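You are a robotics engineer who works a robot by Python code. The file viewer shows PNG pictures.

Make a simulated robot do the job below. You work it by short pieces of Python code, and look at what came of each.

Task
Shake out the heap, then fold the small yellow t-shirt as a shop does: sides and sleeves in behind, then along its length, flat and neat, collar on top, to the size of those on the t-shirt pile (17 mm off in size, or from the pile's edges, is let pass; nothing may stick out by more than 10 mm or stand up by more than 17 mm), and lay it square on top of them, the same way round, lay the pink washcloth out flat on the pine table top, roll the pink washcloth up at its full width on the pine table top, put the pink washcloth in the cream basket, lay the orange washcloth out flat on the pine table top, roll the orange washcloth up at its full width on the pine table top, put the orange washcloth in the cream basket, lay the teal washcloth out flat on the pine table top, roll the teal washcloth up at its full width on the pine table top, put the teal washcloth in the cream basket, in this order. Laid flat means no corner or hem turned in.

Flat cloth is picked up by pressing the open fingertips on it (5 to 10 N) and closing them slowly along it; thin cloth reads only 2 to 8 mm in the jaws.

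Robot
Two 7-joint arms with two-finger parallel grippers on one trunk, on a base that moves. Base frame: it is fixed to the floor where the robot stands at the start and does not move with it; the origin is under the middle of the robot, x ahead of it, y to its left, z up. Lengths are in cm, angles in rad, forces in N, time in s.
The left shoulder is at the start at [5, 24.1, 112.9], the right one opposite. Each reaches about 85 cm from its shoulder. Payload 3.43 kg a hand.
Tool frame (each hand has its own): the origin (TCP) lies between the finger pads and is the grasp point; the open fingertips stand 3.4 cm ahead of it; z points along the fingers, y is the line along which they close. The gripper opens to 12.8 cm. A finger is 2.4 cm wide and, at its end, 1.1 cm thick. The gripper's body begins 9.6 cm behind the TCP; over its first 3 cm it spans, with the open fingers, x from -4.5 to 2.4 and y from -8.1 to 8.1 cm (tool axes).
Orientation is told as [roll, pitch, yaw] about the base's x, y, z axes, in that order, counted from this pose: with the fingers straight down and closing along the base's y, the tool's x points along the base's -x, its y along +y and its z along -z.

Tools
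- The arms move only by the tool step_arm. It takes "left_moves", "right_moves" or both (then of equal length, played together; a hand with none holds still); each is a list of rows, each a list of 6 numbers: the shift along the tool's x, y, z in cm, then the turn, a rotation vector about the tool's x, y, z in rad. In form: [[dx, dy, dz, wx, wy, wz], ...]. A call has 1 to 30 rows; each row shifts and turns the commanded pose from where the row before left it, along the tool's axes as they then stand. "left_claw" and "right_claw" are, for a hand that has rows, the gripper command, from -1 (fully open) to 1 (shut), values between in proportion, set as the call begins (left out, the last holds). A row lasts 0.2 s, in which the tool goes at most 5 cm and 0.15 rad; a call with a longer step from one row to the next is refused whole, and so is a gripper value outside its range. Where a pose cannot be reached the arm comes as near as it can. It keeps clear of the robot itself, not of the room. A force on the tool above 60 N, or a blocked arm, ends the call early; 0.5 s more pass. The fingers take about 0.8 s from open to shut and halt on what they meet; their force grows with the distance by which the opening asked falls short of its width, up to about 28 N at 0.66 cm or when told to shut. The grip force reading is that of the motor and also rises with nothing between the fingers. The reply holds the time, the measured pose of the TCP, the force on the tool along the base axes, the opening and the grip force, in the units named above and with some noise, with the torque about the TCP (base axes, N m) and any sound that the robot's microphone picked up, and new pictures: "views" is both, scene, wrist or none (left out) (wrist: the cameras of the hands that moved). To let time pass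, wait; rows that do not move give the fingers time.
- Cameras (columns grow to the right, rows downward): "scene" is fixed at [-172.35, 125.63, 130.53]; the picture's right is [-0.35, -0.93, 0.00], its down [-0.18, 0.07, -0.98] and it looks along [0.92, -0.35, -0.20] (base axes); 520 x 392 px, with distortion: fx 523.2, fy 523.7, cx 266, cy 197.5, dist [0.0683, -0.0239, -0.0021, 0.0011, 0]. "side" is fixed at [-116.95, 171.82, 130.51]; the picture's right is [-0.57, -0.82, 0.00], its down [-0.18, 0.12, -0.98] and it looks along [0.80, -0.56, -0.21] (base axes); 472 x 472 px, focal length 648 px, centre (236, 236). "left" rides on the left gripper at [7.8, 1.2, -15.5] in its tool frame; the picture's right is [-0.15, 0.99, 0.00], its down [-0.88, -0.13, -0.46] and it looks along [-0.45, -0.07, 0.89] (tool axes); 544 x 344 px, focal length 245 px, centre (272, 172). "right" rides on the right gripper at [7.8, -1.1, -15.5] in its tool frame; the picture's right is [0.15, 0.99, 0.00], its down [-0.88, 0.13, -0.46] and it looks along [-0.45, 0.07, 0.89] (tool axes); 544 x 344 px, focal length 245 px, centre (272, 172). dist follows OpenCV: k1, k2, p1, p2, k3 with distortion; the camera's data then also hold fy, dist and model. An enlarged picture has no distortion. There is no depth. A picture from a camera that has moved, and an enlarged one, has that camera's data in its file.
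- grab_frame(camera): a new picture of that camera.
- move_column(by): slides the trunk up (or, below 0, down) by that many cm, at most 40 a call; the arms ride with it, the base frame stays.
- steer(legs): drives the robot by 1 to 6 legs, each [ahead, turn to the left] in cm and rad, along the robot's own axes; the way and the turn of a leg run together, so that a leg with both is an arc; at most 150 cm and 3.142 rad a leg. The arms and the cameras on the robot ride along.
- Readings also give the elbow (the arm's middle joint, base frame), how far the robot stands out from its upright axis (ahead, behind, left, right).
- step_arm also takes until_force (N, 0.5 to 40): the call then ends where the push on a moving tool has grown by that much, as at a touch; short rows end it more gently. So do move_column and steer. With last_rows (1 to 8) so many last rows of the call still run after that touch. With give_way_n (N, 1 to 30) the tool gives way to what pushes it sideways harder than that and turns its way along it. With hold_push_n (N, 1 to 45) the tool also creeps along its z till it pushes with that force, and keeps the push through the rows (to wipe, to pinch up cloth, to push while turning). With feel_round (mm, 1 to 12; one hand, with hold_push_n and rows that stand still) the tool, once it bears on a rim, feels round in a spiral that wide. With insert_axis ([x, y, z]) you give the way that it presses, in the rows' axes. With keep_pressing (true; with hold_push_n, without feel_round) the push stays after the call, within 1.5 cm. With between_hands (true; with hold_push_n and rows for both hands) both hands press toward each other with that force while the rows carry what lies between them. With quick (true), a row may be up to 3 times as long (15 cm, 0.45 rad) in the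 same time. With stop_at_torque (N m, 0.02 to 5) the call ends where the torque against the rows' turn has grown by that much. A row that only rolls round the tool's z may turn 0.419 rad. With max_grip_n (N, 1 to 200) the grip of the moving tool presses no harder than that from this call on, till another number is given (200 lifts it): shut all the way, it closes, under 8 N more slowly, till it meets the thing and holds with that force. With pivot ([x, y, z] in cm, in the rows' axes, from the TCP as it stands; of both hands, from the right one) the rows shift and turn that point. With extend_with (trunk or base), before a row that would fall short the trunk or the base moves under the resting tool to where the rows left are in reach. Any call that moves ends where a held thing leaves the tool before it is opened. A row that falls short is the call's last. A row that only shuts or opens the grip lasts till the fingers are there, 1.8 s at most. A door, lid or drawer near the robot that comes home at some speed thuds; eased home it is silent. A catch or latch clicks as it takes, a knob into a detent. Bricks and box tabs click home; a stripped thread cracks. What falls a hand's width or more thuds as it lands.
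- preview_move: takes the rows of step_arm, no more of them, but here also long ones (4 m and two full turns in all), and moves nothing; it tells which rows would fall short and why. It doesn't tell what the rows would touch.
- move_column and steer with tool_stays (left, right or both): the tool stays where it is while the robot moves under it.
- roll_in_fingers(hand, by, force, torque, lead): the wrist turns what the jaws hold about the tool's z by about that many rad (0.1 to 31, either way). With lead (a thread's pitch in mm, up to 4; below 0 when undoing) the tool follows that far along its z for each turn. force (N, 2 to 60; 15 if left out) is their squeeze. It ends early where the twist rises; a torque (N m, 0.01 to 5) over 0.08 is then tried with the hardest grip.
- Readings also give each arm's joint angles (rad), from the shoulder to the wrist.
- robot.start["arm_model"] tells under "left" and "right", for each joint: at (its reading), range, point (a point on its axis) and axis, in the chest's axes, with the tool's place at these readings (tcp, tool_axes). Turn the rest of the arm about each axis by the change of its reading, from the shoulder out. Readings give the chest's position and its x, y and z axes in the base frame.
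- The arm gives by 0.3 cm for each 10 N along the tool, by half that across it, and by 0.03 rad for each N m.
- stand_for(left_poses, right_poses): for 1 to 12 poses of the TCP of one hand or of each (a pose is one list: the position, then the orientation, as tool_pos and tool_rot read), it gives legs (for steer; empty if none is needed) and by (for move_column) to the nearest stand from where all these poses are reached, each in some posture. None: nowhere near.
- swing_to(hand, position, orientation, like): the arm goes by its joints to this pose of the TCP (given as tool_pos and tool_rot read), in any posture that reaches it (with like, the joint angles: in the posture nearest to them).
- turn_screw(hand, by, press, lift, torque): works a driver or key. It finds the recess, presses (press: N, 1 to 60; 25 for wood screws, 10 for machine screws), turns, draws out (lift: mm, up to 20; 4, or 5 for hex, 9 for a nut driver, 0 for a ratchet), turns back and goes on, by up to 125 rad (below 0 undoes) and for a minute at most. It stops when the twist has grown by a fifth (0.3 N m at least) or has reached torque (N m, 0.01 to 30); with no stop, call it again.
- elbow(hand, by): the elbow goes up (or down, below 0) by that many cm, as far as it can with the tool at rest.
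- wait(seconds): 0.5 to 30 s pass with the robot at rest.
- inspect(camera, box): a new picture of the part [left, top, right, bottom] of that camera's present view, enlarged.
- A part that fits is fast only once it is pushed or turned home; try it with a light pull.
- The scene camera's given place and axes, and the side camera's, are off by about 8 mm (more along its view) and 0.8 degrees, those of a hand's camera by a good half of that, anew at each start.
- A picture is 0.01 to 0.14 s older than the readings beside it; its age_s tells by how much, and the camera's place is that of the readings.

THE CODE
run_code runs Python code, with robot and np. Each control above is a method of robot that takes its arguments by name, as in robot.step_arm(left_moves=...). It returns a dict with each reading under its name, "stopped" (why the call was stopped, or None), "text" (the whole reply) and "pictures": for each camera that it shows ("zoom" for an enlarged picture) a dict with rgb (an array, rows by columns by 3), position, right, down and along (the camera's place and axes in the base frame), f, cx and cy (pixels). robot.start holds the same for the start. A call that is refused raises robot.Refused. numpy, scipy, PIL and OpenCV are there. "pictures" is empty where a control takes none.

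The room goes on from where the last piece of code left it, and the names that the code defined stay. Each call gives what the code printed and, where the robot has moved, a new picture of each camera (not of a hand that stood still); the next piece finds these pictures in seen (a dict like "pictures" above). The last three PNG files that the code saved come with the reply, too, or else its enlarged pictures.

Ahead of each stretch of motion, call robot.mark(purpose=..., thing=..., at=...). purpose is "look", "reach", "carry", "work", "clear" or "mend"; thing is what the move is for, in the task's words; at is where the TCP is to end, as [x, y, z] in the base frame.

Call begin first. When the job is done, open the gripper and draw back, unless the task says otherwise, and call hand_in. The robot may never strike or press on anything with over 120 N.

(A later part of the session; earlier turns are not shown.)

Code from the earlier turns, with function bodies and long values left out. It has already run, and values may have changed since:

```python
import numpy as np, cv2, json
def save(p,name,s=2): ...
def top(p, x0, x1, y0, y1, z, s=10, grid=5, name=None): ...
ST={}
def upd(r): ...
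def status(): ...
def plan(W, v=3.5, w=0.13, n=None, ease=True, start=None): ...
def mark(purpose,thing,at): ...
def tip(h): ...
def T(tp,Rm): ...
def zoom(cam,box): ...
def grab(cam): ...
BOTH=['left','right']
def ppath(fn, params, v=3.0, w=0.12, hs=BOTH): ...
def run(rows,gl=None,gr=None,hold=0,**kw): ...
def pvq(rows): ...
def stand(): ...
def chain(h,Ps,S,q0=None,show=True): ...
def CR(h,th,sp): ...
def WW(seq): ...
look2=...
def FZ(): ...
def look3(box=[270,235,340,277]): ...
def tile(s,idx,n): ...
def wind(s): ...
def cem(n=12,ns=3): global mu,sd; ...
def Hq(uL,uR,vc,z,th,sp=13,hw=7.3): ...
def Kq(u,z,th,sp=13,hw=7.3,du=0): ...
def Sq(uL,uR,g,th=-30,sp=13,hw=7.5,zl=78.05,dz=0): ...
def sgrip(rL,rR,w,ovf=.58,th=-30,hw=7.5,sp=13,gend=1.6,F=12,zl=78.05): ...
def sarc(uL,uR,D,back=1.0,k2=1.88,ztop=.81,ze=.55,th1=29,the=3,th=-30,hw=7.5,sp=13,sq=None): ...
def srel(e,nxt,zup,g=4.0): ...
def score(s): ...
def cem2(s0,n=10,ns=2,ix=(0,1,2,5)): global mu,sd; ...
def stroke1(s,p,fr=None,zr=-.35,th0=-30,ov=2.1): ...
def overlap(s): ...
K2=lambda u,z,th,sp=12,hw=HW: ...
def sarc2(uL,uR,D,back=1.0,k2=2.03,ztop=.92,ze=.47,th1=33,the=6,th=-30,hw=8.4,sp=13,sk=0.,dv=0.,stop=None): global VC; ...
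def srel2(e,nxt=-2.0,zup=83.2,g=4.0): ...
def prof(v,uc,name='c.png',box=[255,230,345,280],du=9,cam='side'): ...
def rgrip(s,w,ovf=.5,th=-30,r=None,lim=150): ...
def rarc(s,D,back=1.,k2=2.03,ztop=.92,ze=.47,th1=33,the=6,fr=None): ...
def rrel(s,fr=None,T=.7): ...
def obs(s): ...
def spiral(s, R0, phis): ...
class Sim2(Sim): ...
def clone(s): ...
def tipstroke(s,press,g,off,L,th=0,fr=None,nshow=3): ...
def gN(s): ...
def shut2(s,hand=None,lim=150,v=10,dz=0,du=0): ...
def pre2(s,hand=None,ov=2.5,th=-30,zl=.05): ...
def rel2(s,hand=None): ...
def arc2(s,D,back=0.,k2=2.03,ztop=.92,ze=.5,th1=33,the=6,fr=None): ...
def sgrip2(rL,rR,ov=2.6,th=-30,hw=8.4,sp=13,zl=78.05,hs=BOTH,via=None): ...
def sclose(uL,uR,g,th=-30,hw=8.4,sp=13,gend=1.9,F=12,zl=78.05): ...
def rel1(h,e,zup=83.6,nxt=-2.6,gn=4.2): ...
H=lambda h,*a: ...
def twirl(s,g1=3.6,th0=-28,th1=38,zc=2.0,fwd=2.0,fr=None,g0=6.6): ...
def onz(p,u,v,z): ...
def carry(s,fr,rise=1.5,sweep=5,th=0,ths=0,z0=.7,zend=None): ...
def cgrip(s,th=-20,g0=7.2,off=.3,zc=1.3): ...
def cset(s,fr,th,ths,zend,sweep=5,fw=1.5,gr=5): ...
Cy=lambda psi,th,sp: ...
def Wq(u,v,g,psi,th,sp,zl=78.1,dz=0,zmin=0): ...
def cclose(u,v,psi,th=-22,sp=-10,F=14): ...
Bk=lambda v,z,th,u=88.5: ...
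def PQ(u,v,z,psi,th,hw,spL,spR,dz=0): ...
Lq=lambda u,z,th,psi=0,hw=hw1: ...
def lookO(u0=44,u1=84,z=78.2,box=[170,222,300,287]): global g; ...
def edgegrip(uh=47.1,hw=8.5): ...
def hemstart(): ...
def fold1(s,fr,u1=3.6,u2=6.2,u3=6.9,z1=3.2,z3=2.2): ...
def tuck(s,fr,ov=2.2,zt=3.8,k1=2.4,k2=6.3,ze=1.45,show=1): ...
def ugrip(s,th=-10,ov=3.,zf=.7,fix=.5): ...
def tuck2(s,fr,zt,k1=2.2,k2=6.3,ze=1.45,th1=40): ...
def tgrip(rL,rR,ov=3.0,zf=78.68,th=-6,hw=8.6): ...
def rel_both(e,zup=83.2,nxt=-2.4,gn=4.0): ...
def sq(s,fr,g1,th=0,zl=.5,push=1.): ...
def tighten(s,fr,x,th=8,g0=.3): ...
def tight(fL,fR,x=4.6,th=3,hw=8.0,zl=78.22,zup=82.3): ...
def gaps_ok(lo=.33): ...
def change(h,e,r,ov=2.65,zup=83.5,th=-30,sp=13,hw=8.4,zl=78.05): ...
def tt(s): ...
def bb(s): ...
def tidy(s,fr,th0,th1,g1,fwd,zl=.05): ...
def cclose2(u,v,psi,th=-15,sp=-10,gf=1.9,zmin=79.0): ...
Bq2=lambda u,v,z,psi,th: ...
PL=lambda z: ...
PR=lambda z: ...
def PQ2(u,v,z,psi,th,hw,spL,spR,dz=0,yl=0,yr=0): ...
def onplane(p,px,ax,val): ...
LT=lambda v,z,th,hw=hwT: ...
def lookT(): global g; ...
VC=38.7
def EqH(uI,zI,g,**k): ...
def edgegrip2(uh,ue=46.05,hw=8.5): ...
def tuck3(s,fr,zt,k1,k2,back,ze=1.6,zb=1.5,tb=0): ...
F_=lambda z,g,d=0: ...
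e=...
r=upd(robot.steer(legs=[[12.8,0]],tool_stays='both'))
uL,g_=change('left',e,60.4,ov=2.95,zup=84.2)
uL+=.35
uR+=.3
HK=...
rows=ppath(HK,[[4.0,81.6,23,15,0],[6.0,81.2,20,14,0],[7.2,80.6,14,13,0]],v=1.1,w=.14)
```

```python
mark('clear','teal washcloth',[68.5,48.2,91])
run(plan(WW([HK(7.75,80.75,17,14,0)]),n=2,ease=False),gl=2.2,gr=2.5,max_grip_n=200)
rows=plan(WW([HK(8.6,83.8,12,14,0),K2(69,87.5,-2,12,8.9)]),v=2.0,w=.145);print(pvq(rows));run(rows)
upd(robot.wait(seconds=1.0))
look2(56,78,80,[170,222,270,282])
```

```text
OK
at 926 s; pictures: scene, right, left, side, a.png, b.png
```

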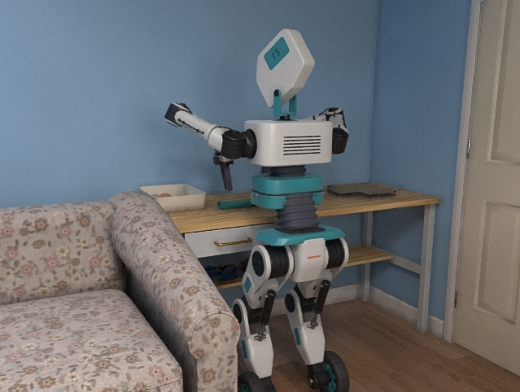

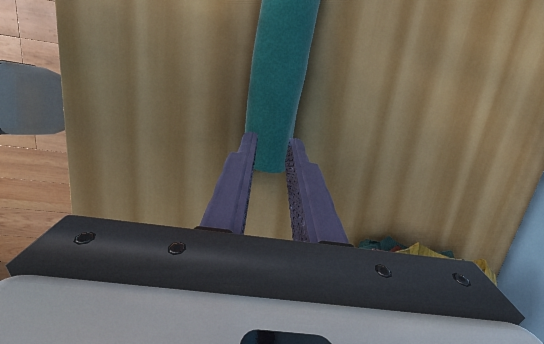

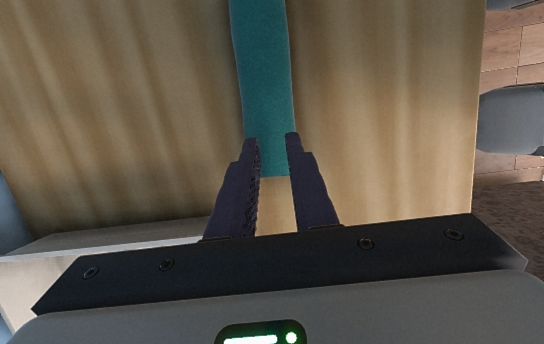

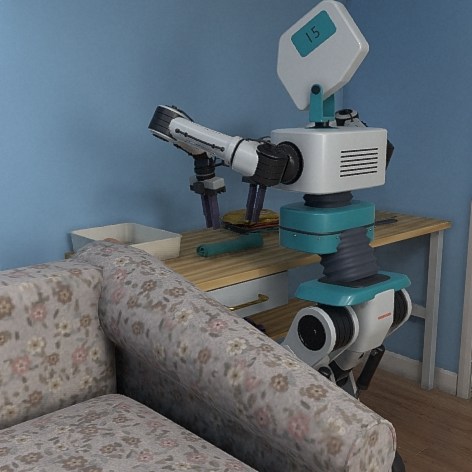

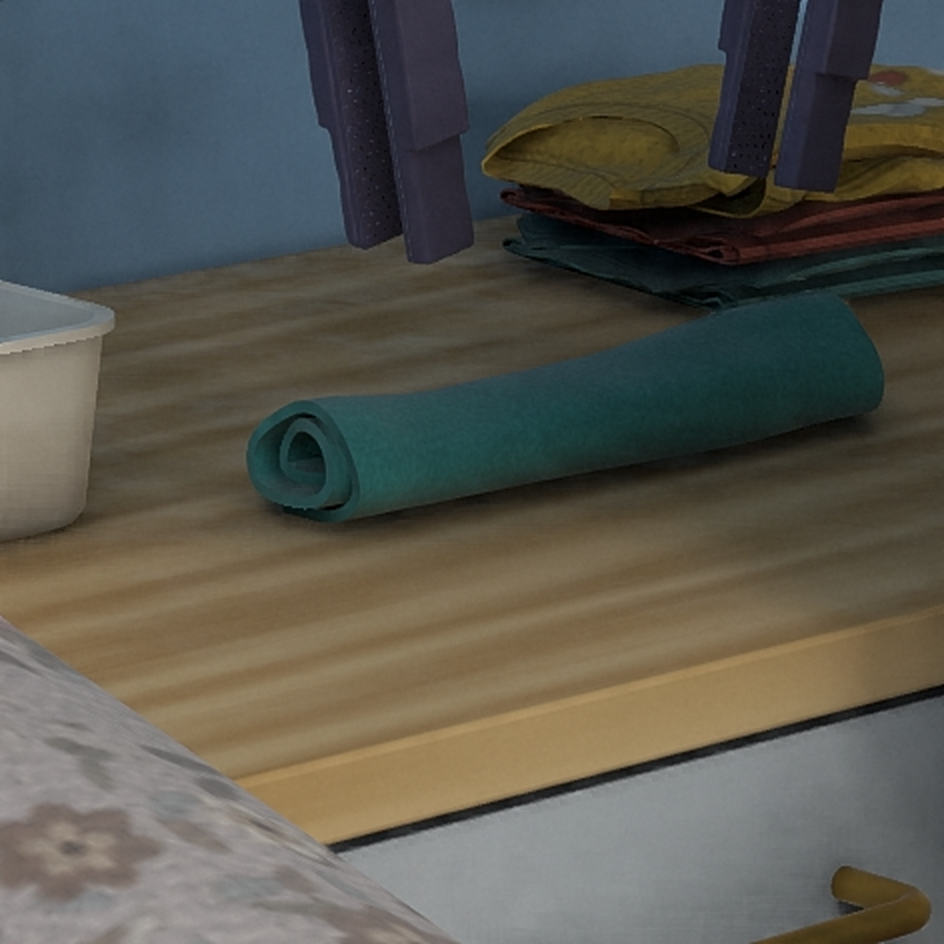

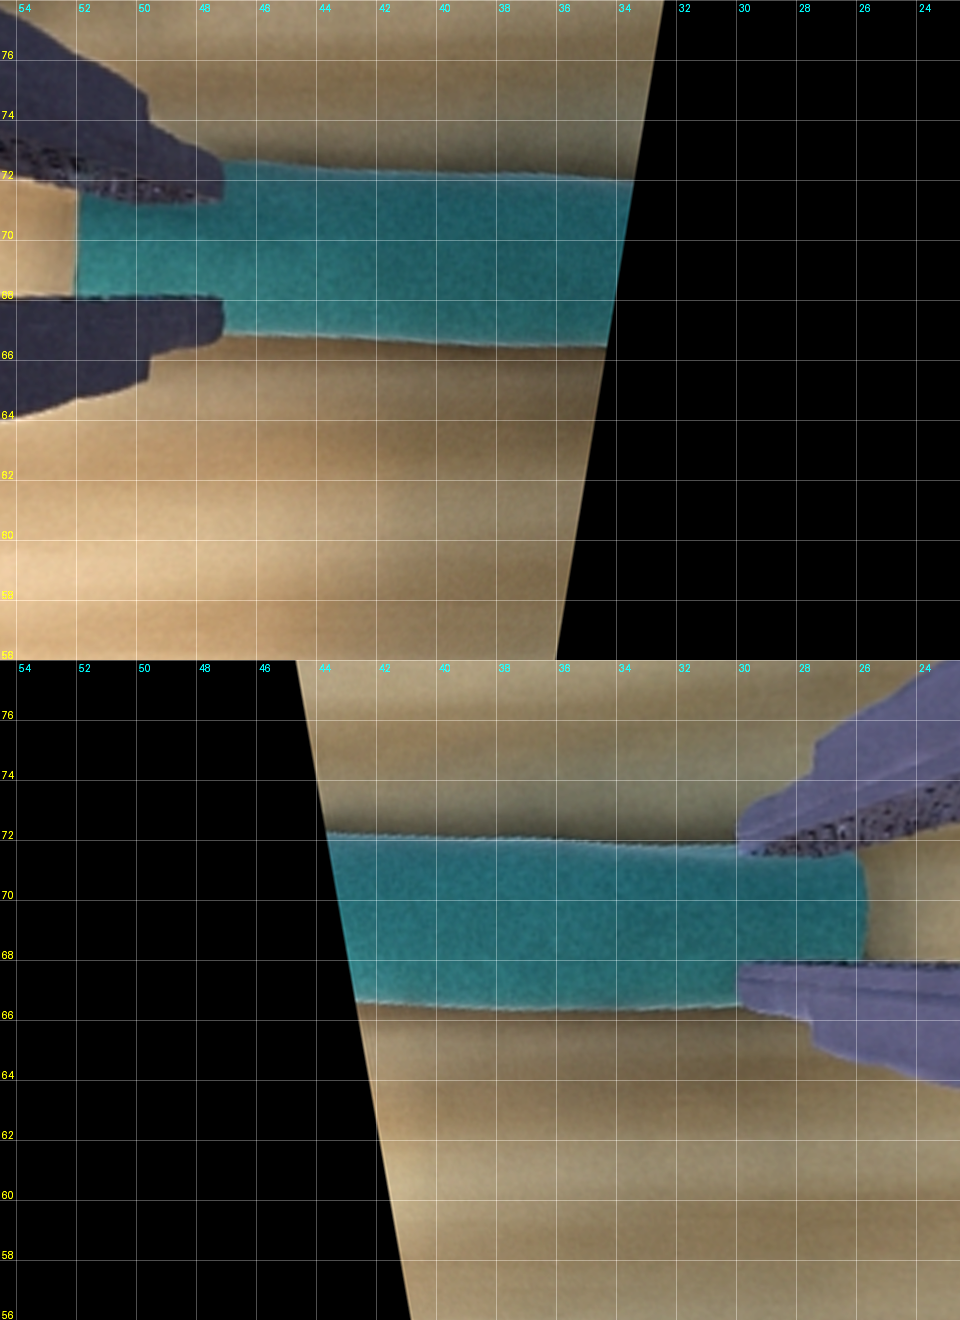

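```python
mark('reach','teal washcloth',[68.5,38.3,82.6])
W={'left':[T([68.8,44,87],Cy(0,-8,4)),Wq(68.6,39.0,7.7,-1.5,-15,-10,dz=4.8),Wq(69.3,38.9,7.7,-1.5,-15,-10)],
   'right':[T([66,20,93],CR('right',-2,10)),T([60,13,97],CR('right',0,8)),T([58.5,12,97.5],CR('right',0,8))]}
rows=plan(W,v=3.2,w=.14);ok=pvq(rows);print(ok,len(rows['left']))
if ok=='OK':
    run(rows,gl=7.7,gr=8.0);print(FZ())
save(zoom('side',[170,215,270,282]),'a.png');gL=grab('left');top(gL,58,82,24,56,80,s=26,grid=2,name='b.png')
chain('left',[Bq2(*p)['left'] for p in [(72,46,94.5,-30,-12),(81,55,95.5,-64,-12),(88,60.6,93,-88,-13),(88.6,60.9,86,-89,-14),(88.6,62.1,79.75,-89,-13)]],None)
```

```text
OK 10
[2.5, 1.5]
l OK  [ 2.17  0.26 -2.07  1.69 -1.28  1.19 -0.79] elb [ 52.  71. 129.] wrist(chest) [43.  4.  8.]
l OK  [ 2.03  0.51 -2.01  1.43 -1.25  1.19 -1.84] elb [ 52.  78. 124.] wrist(chest) [52. 18.  9.]
l OK  [ 1.82  0.46 -1.9   0.91 -1.14  1.29 -2.7 ] elb [ 55.  77. 119.] wrist(chest) [61. 26.  6.]
l OK  [ 1.68  0.46 -1.89  0.87 -1.15  1.18 -2.77] elb [ 55.  77. 115.] wrist(chest) [62. 27. -1.]
l OK  [ 1.57  0.45 -1.9   0.83 -1.18  1.09 -2.81] elb [ 56.  76. 112.] wrist(chest) [62. 28. -7.]
at 928 s; pictures: scene, right, left, side, a.png, b.png
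```

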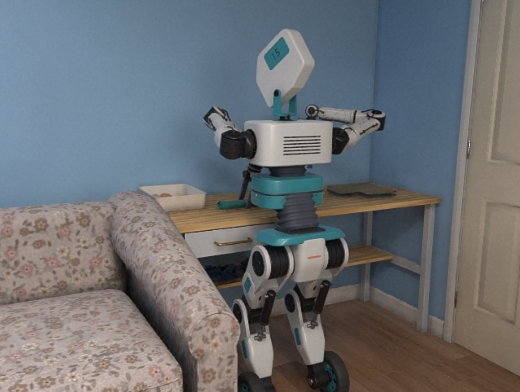

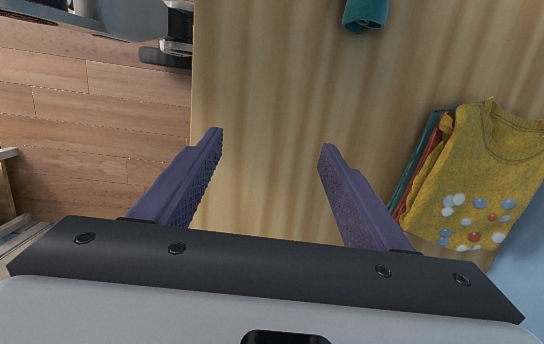

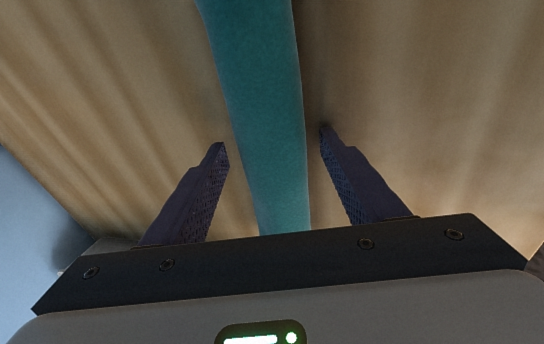

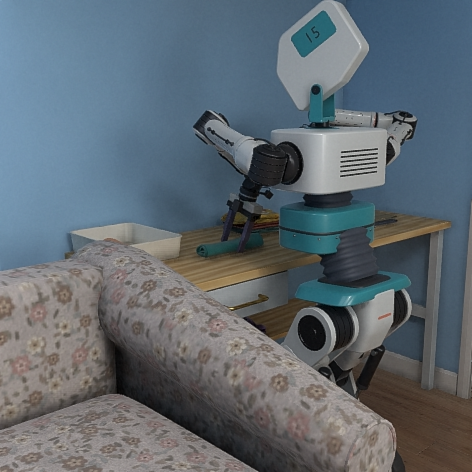

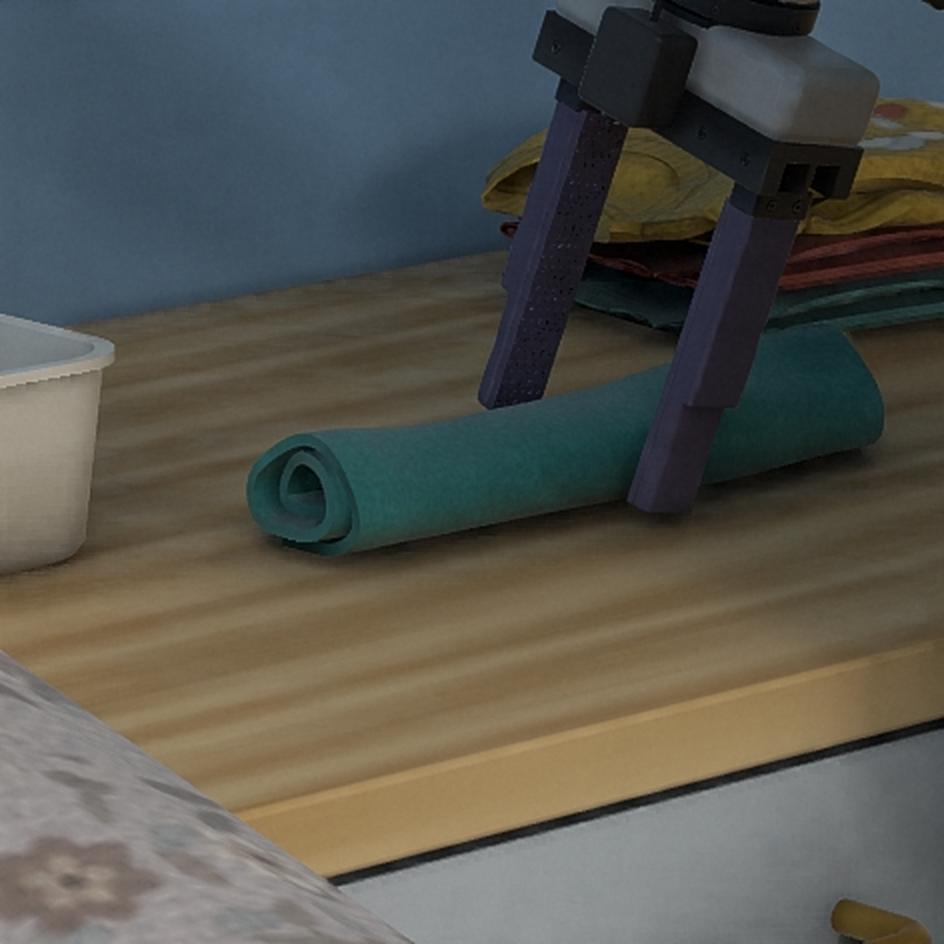

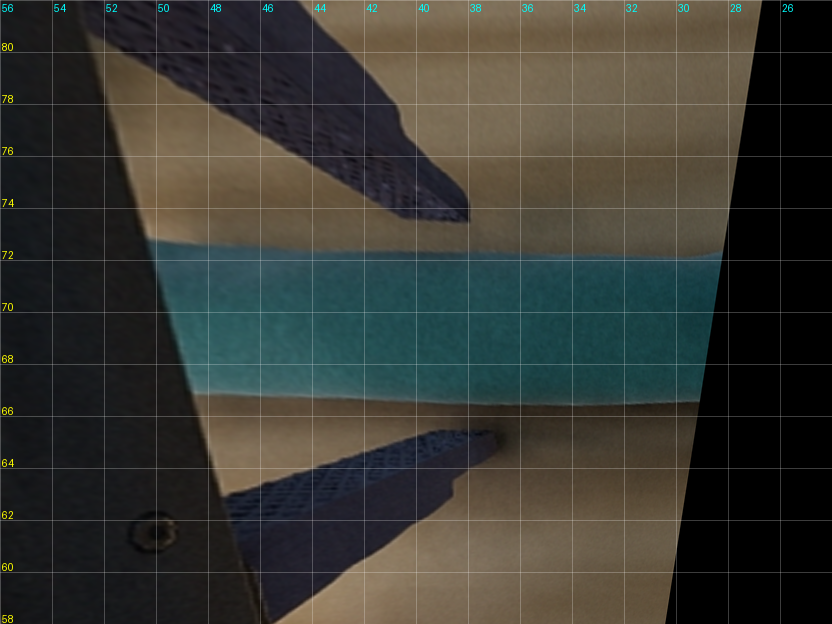

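```python
cclose2(69.45,39.2,-1.5,gf=2.05)
mark('carry','teal washcloth',[72,45,97.5])
rows=plan({'left':[T([69.4,39.3,84],Cy(-2,-15,-10)),T([70.2,41.8,91],Cy(-14,-14,-10)),T([72.5,45.5,94.5],Cy(-30,-12,-10))]},v=3,w=.12);print(pvq(rows),len(rows['left']))
run(rows);print(ST['left_finger_gap'],ST['left_gripper_force'])
save(zoom('side',[150,175,270,275]),'a.png');save(zoom('scene',[180,150,270,220]),'b.png')
```

```text
[(1.9, 0.1), (2.4, 3.0)] [3.8, 1.8] 2.23 5.6
OK 8
2.12 2.1
at 934 s; pictures: scene, left, side, a.png, b.png
```

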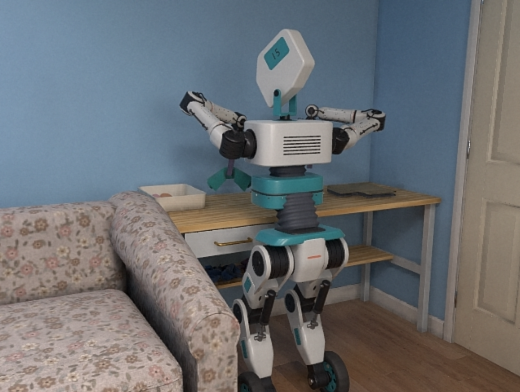

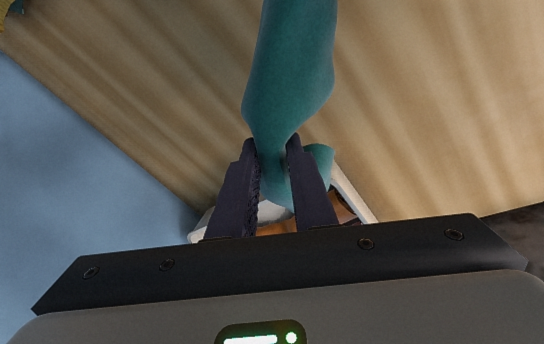

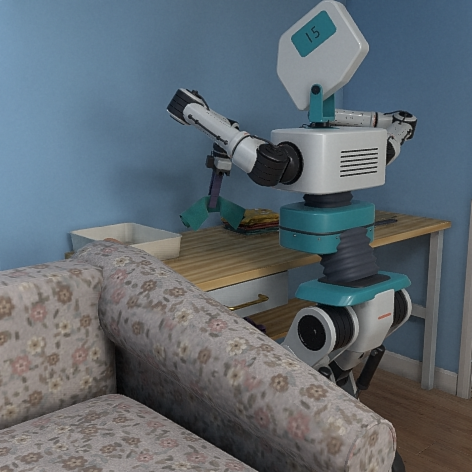

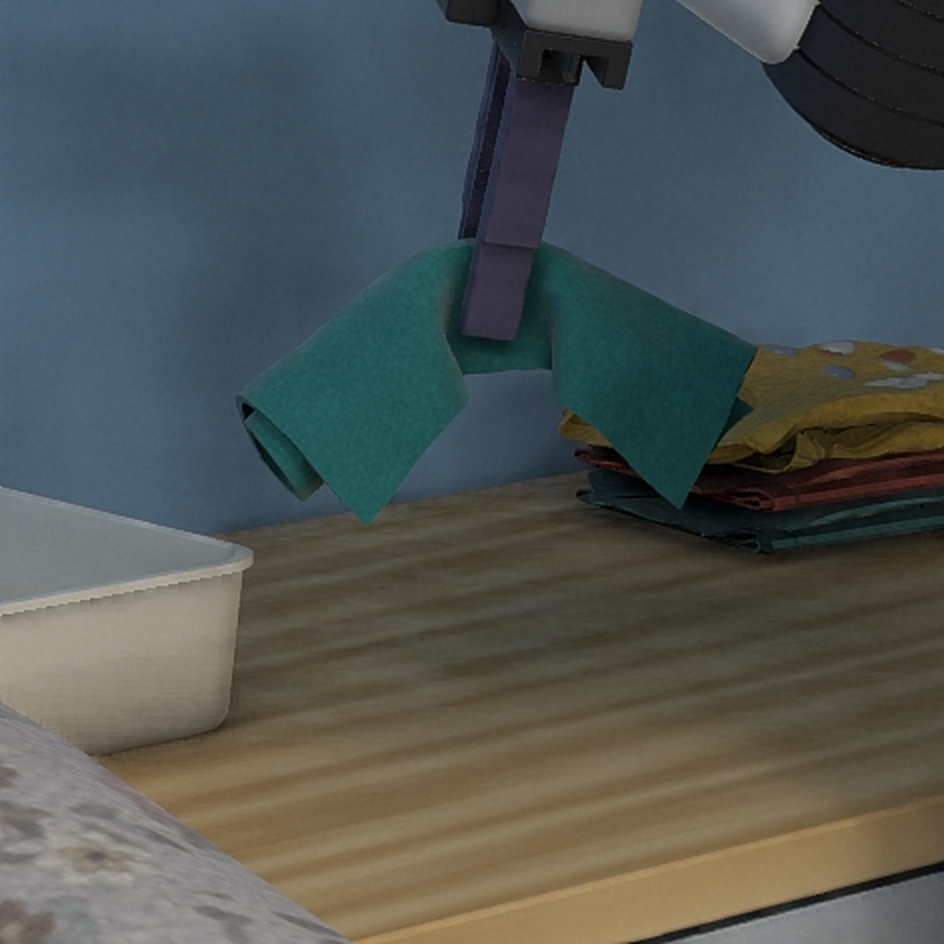

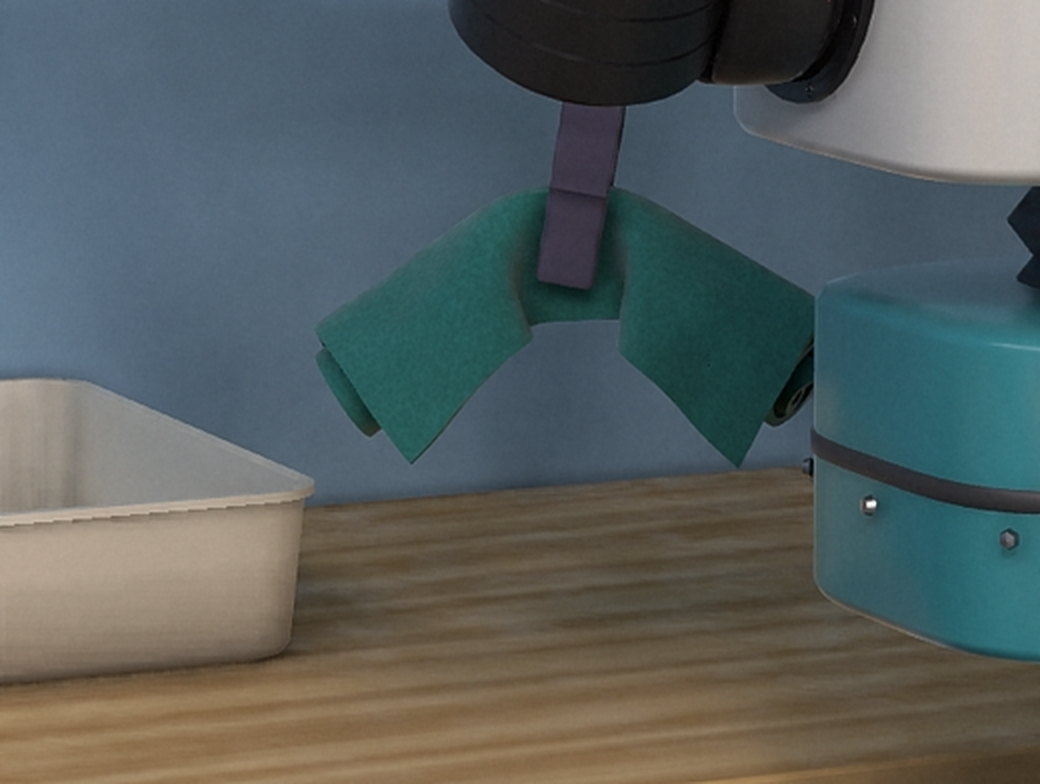

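```python
mark('carry','teal washcloth',[88,61.3,95.5])
prm=[(72.5,45.5,94.5,-30,-12),(80.5,53.5,97,-62,-13),(87.6,59.8,96.3,-87,-14),(88.6,60.5,92.5,-89,-15)]
rows=ppath(Bq2,prm,v=3.0,w=.12,hs=['left']);ok=pvq(rows);print(ok,len(rows['left']))
if ok=='OK':
    run(rows,gl=1.9,hold=1);status()
gB=grab('left');save(gB,'c.png');top(gB,72,108,50,84,84,s=22,grid=2,name='b.png');save(zoom('side',[55,165,205,275]),'a.png')
```

```text
OK 12
left p [87.99 61.36 95.74] ypr [  3.4  -9.8 -15.1] gap 1.95 gf 3.8 F [-0.  -4.7  0.5] q [1.744, 0.452, -1.77, 0.846, -1.199, 1.319, -2.751] elb [ 55.  76. 117.]
right p [ 58.56  11.49 100.89] ypr [-90.1   7.9   0.2] gap 8.0 gf 0.0 F [ 0.1 -0.3  1.4] q [2.299, 1.227, -2.009, 2.077, -1.154, 1.576, -0.744] elb [ 37. -12. 120.]
t 937.0 stopped None chest [ 21.89  40.37 112.86]
at 938 s; pictures: scene, left, side, c.png, b.png, a.png
```

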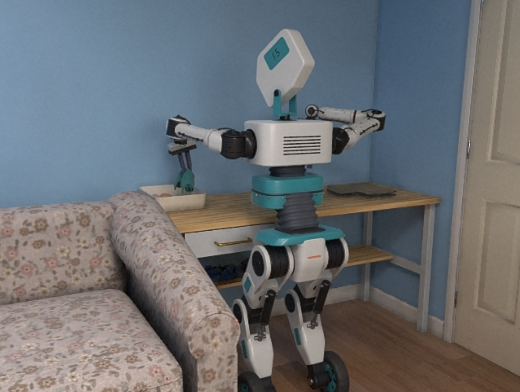

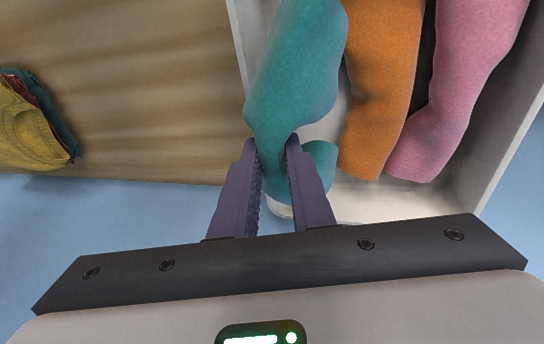

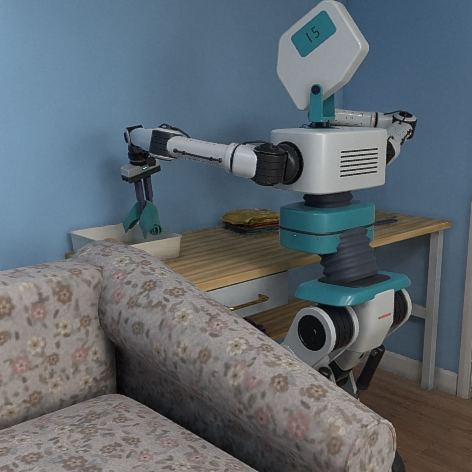

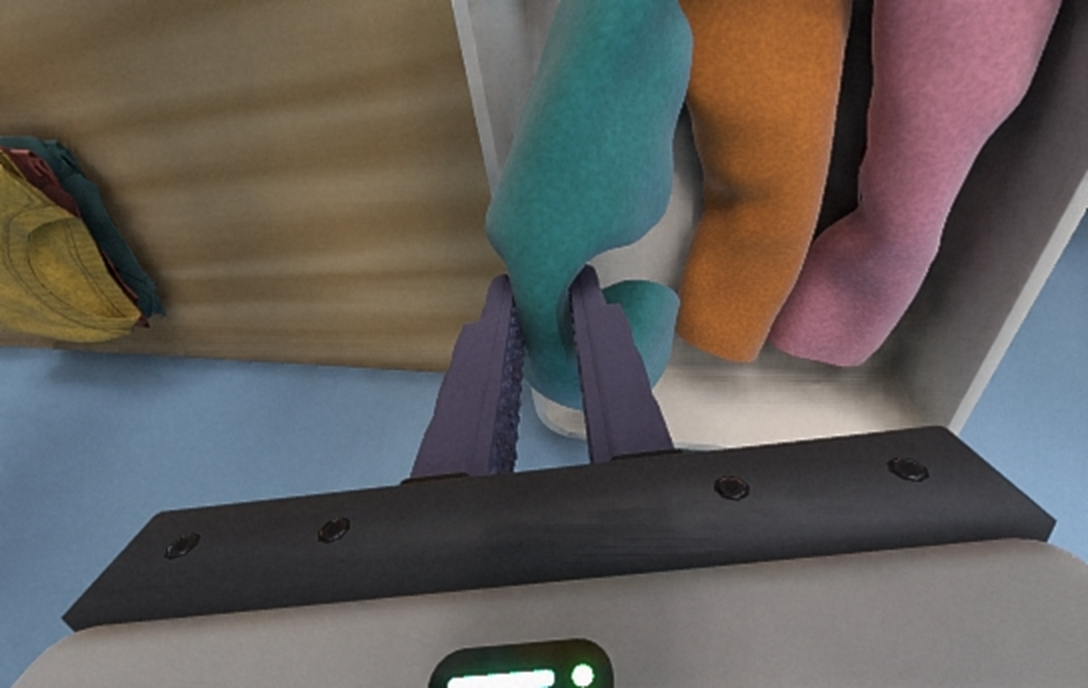

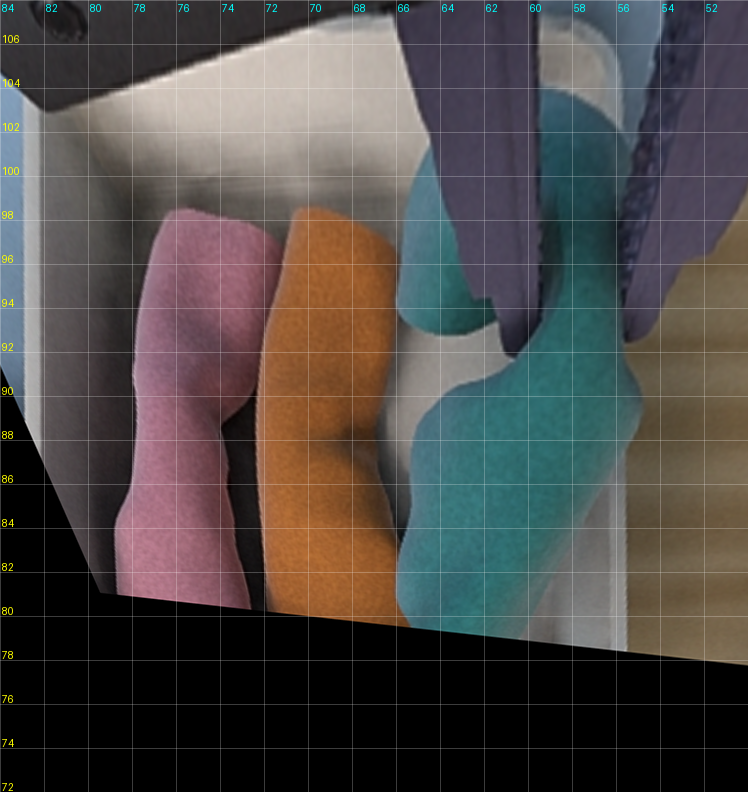

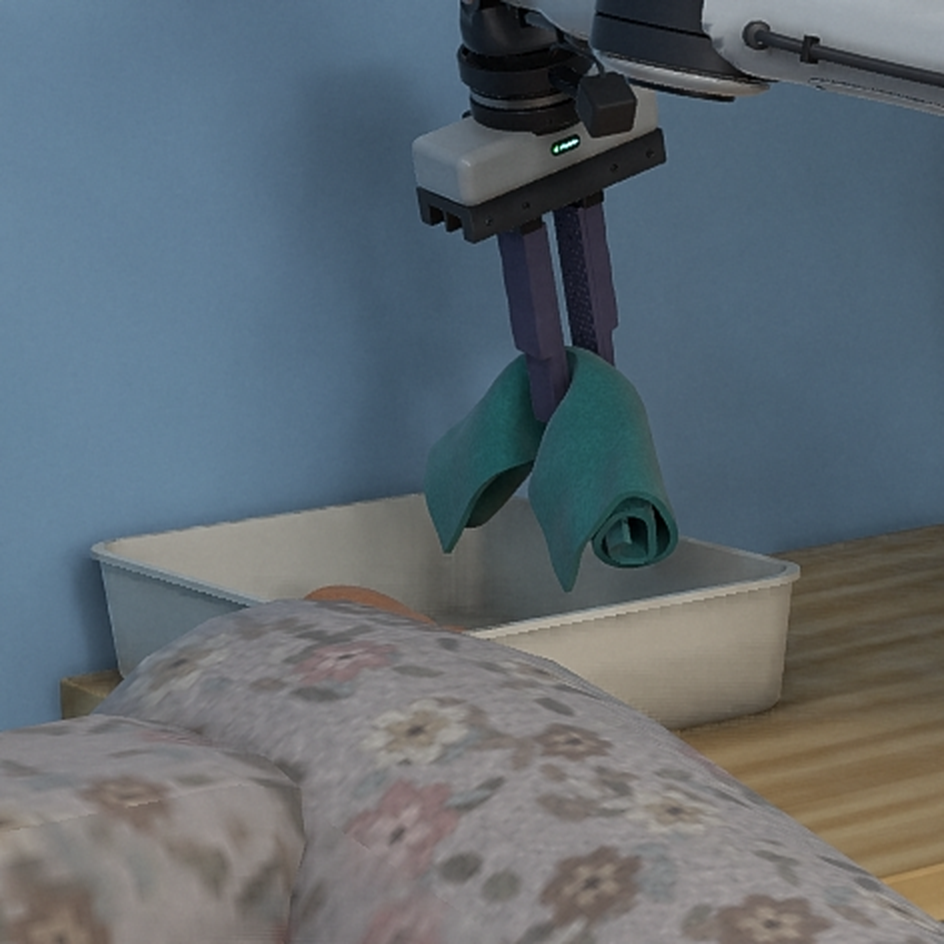

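```python
mark('carry','teal washcloth',[88,60.7,91])
prm=[(88.6,60.5,92.5,-89,-15),(88.6,59.6,91,-86,-20),(88.6,59.2,88.0,-84,-24)]
rows=ppath(Bq2,prm,v=1.3,w=.08,hs=['left']);ok=pvq(rows);print(ok,len(rows['left']))
if ok=='OK':
    run(rows,hold=1);print(ST['left_ft_force'],ST['left_finger_gap'])
gB=grab('left');save(gB,'c.png');top(gB,72,108,50,84,81,s=22,grid=2,name='b.png');save(zoom('side',[85,175,195,275]),'a.png');print(gB['position'])
```

```text
OK 6
[1.0, -3.8, -0.9] 1.95
[ 77.01  66.05 103.49]
at 941 s; pictures: scene, left, side, c.png, b.png, a.png
```

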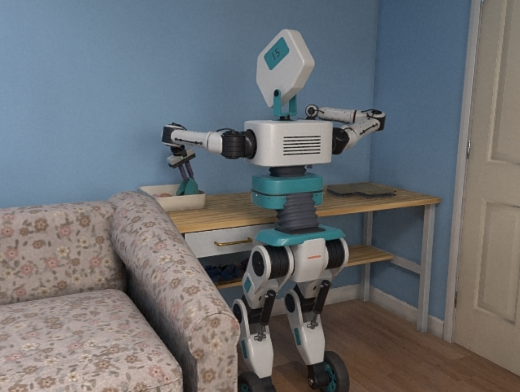

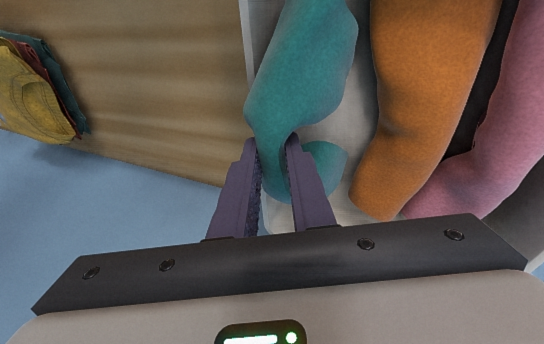

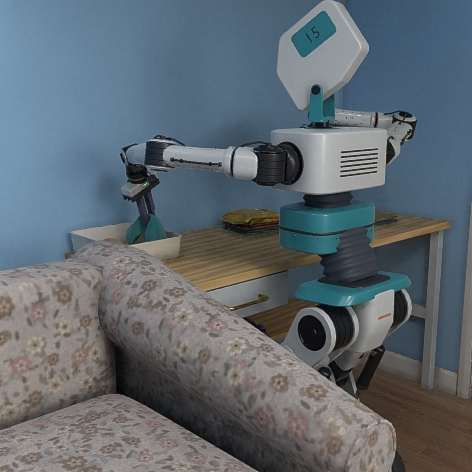

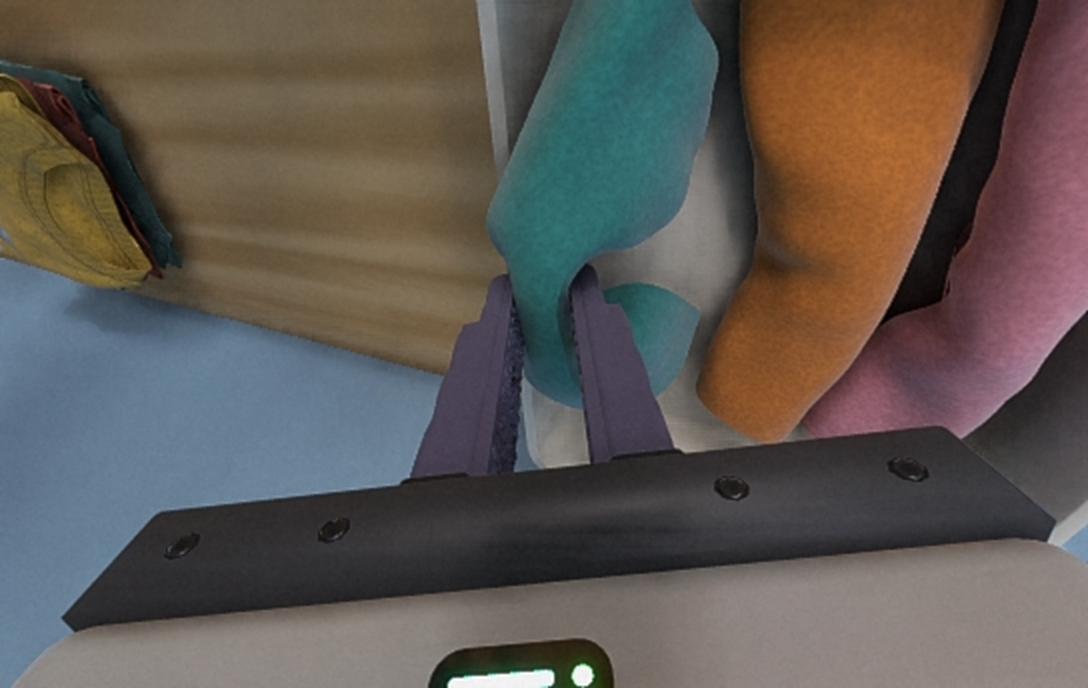

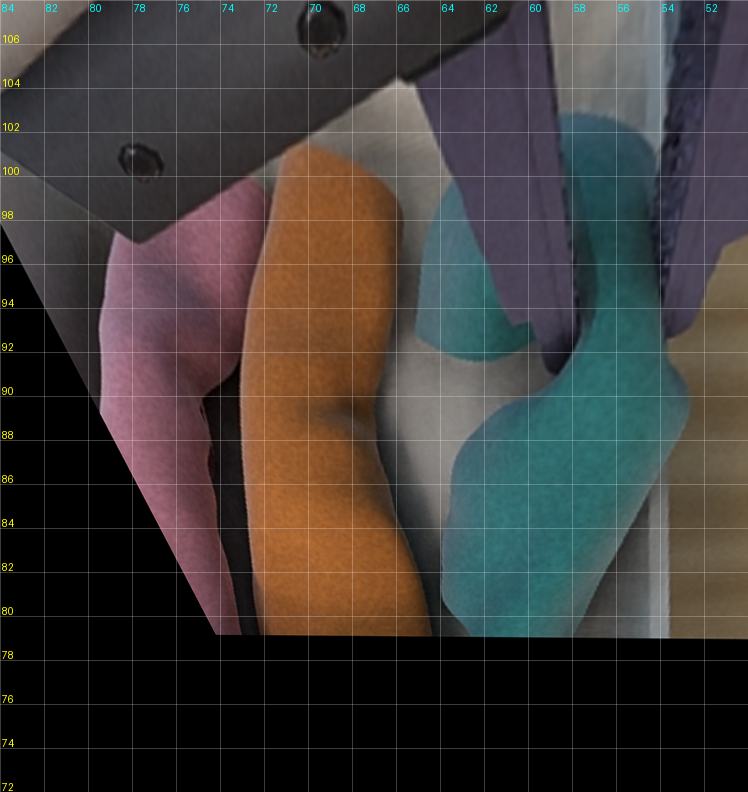

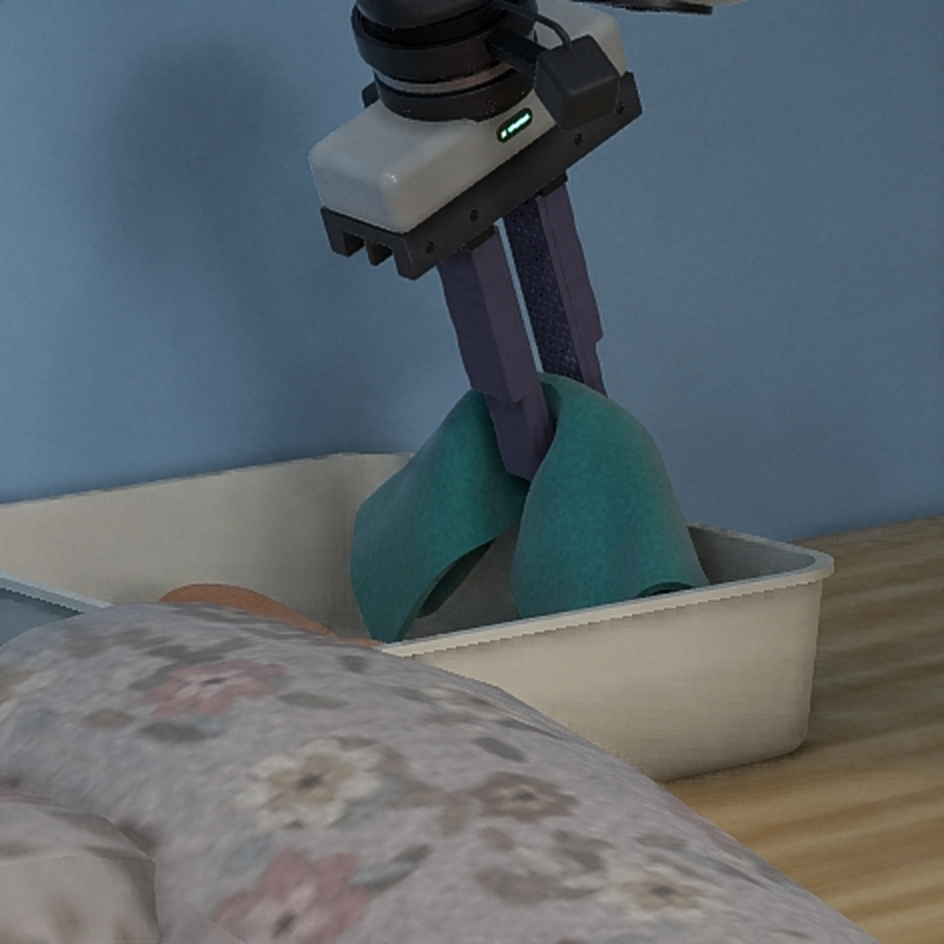

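```python
mark('carry','teal washcloth',[88,64,83.1])
prm=[(88.6,59.2,88.0,-84,-24),(88.6,59.4,86.1,-84,-24),(88.6,61.4,84.3,-85,-24),(88.6,63.0,82.2,-86,-20),(88.6,63.3,79.9,-87,-14)]
rows=ppath(Bq2,prm,v=1.1,w=.08,hs=['left']);ok=pvq(rows);print(ok,len(rows['left']))
if ok=='OK':
    run(rows,hold=1);print(ST['left_ft_force'],ST['left_finger_gap'])
gB=grab('left');save(gB,'c.png');top(gB,72,108,50,84,81,s=22,grid=2,name='b.png');save(zoom('side',[85,195,195,275]),'a.png')
```

```text
OK 11
[1.8, -5.4, 1.1] 1.95
at 943 s; pictures: scene, left, side, c.png, b.png, a.png
```

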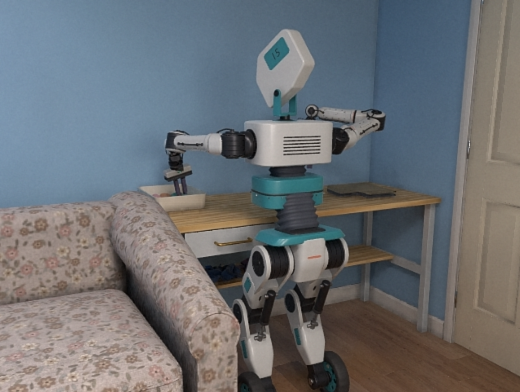

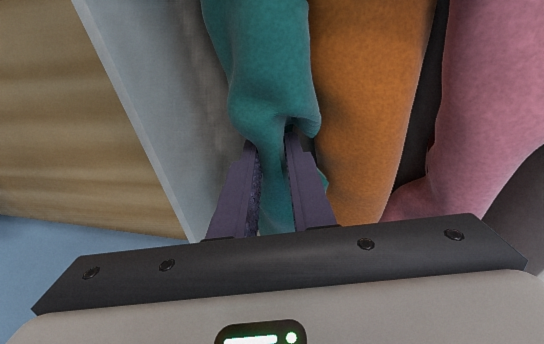

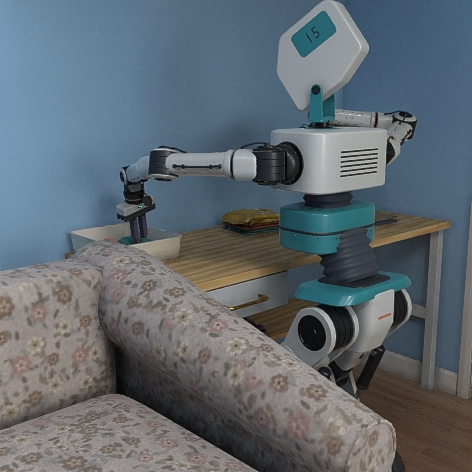

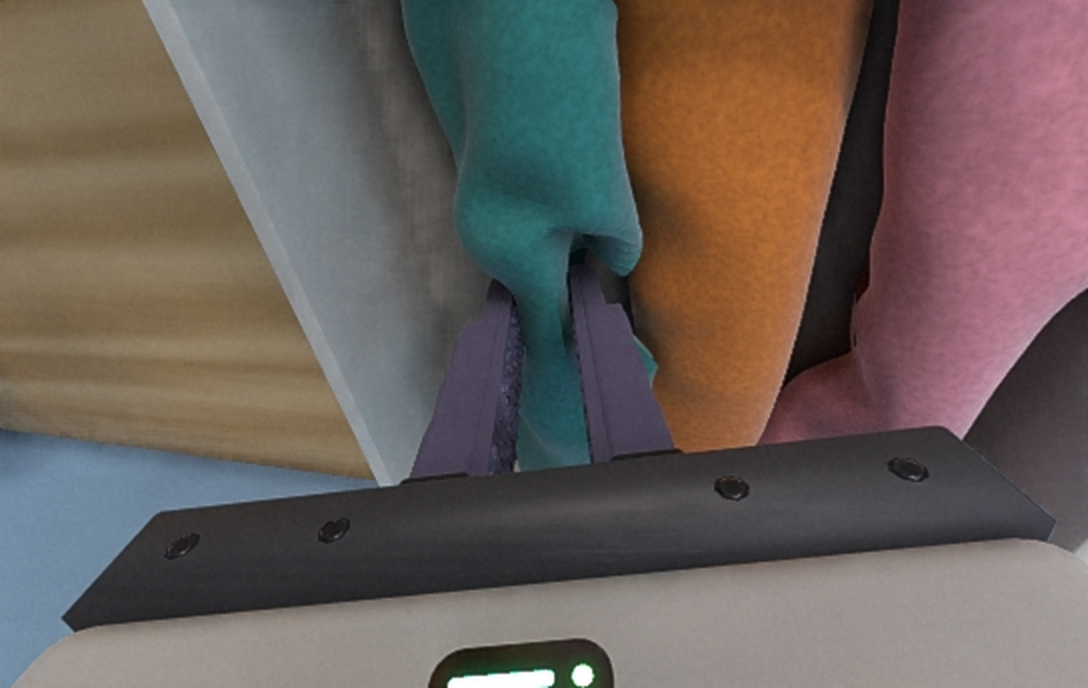

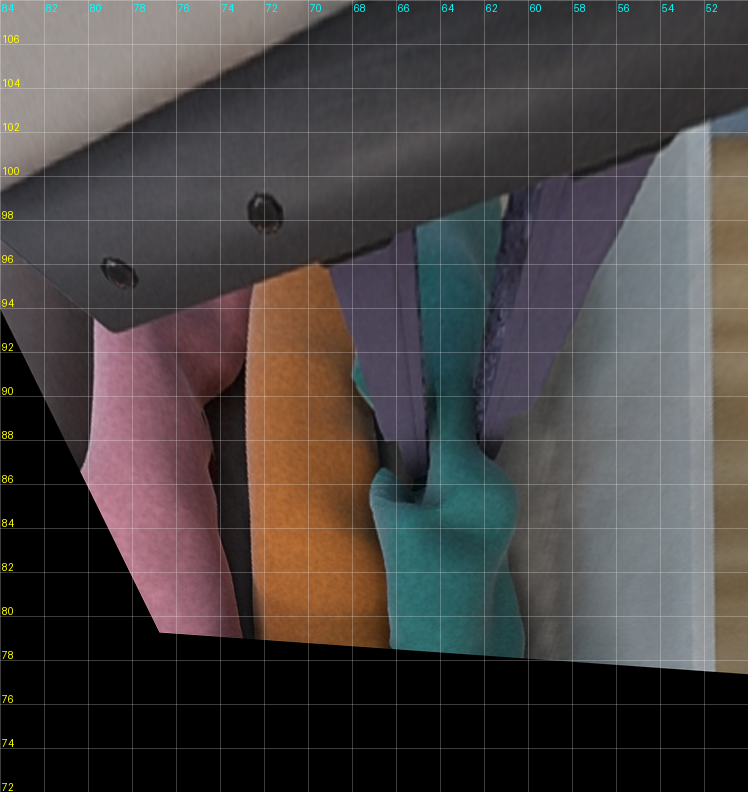

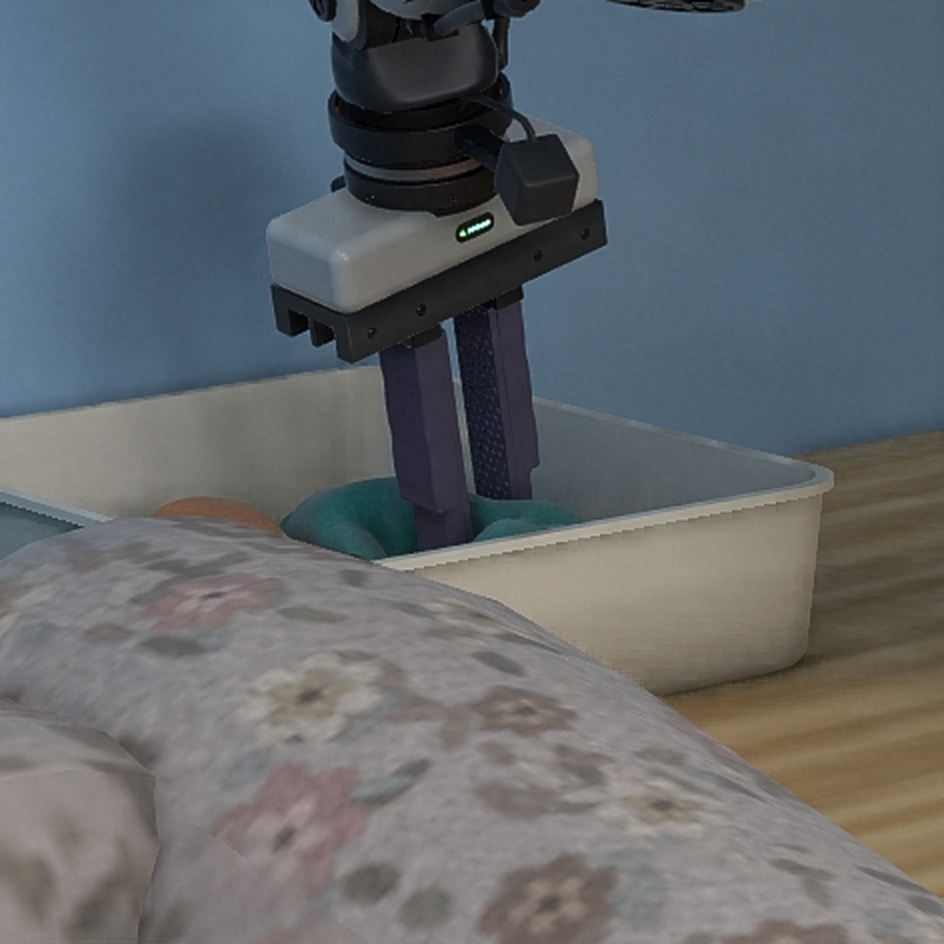

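```python
mark('clear','teal washcloth',[85,64,98])
run(plan(WW([Bq2(88.6,62.9,80.0,-87,-14)]),n=2,ease=False),gl=3.6,max_grip_n=200)
run(plan(WW([Bq2(88.6,62.4,80.4,-87,-14)]),n=2,ease=False),gl=5.2)
W={'left':[Bq2(88.4,63.0,85.5,-87,-12)['left'],T([85.5,64,95],Cy(-78,-2,-4))]}
rows=plan(W,v=2.4);print(pvq(rows));run(rows);status()
g=grab('left');save(g,'a.png');top(g,70,108,54,84,81,s=22,grid=2,name='b.png')
```

```text
OK
left p [85.3  64.16 98.42] ypr [12.3 -4.  -2.2] gap 5.17 gf 0.0 F [ 1.1 -4.8 -0.1] q [1.862, 0.384, -1.909, 0.827, -1.229, 1.513, -2.531] elb [ 55.  74. 121.]
right p [ 58.56  11.51 100.89] ypr [-90.1   7.9   0.2] gap 8.0 gf 0.0 F [ 0.9 -1.4  1.4] q [2.299, 1.227, -2.009, 2.077, -1.154, 1.578, -0.744] elb [ 37. -12. 120.]
t 947.3 stopped None chest [ 21.89  40.39 112.84]
at 947 s; pictures: scene, left, side, a.png, b.png
```

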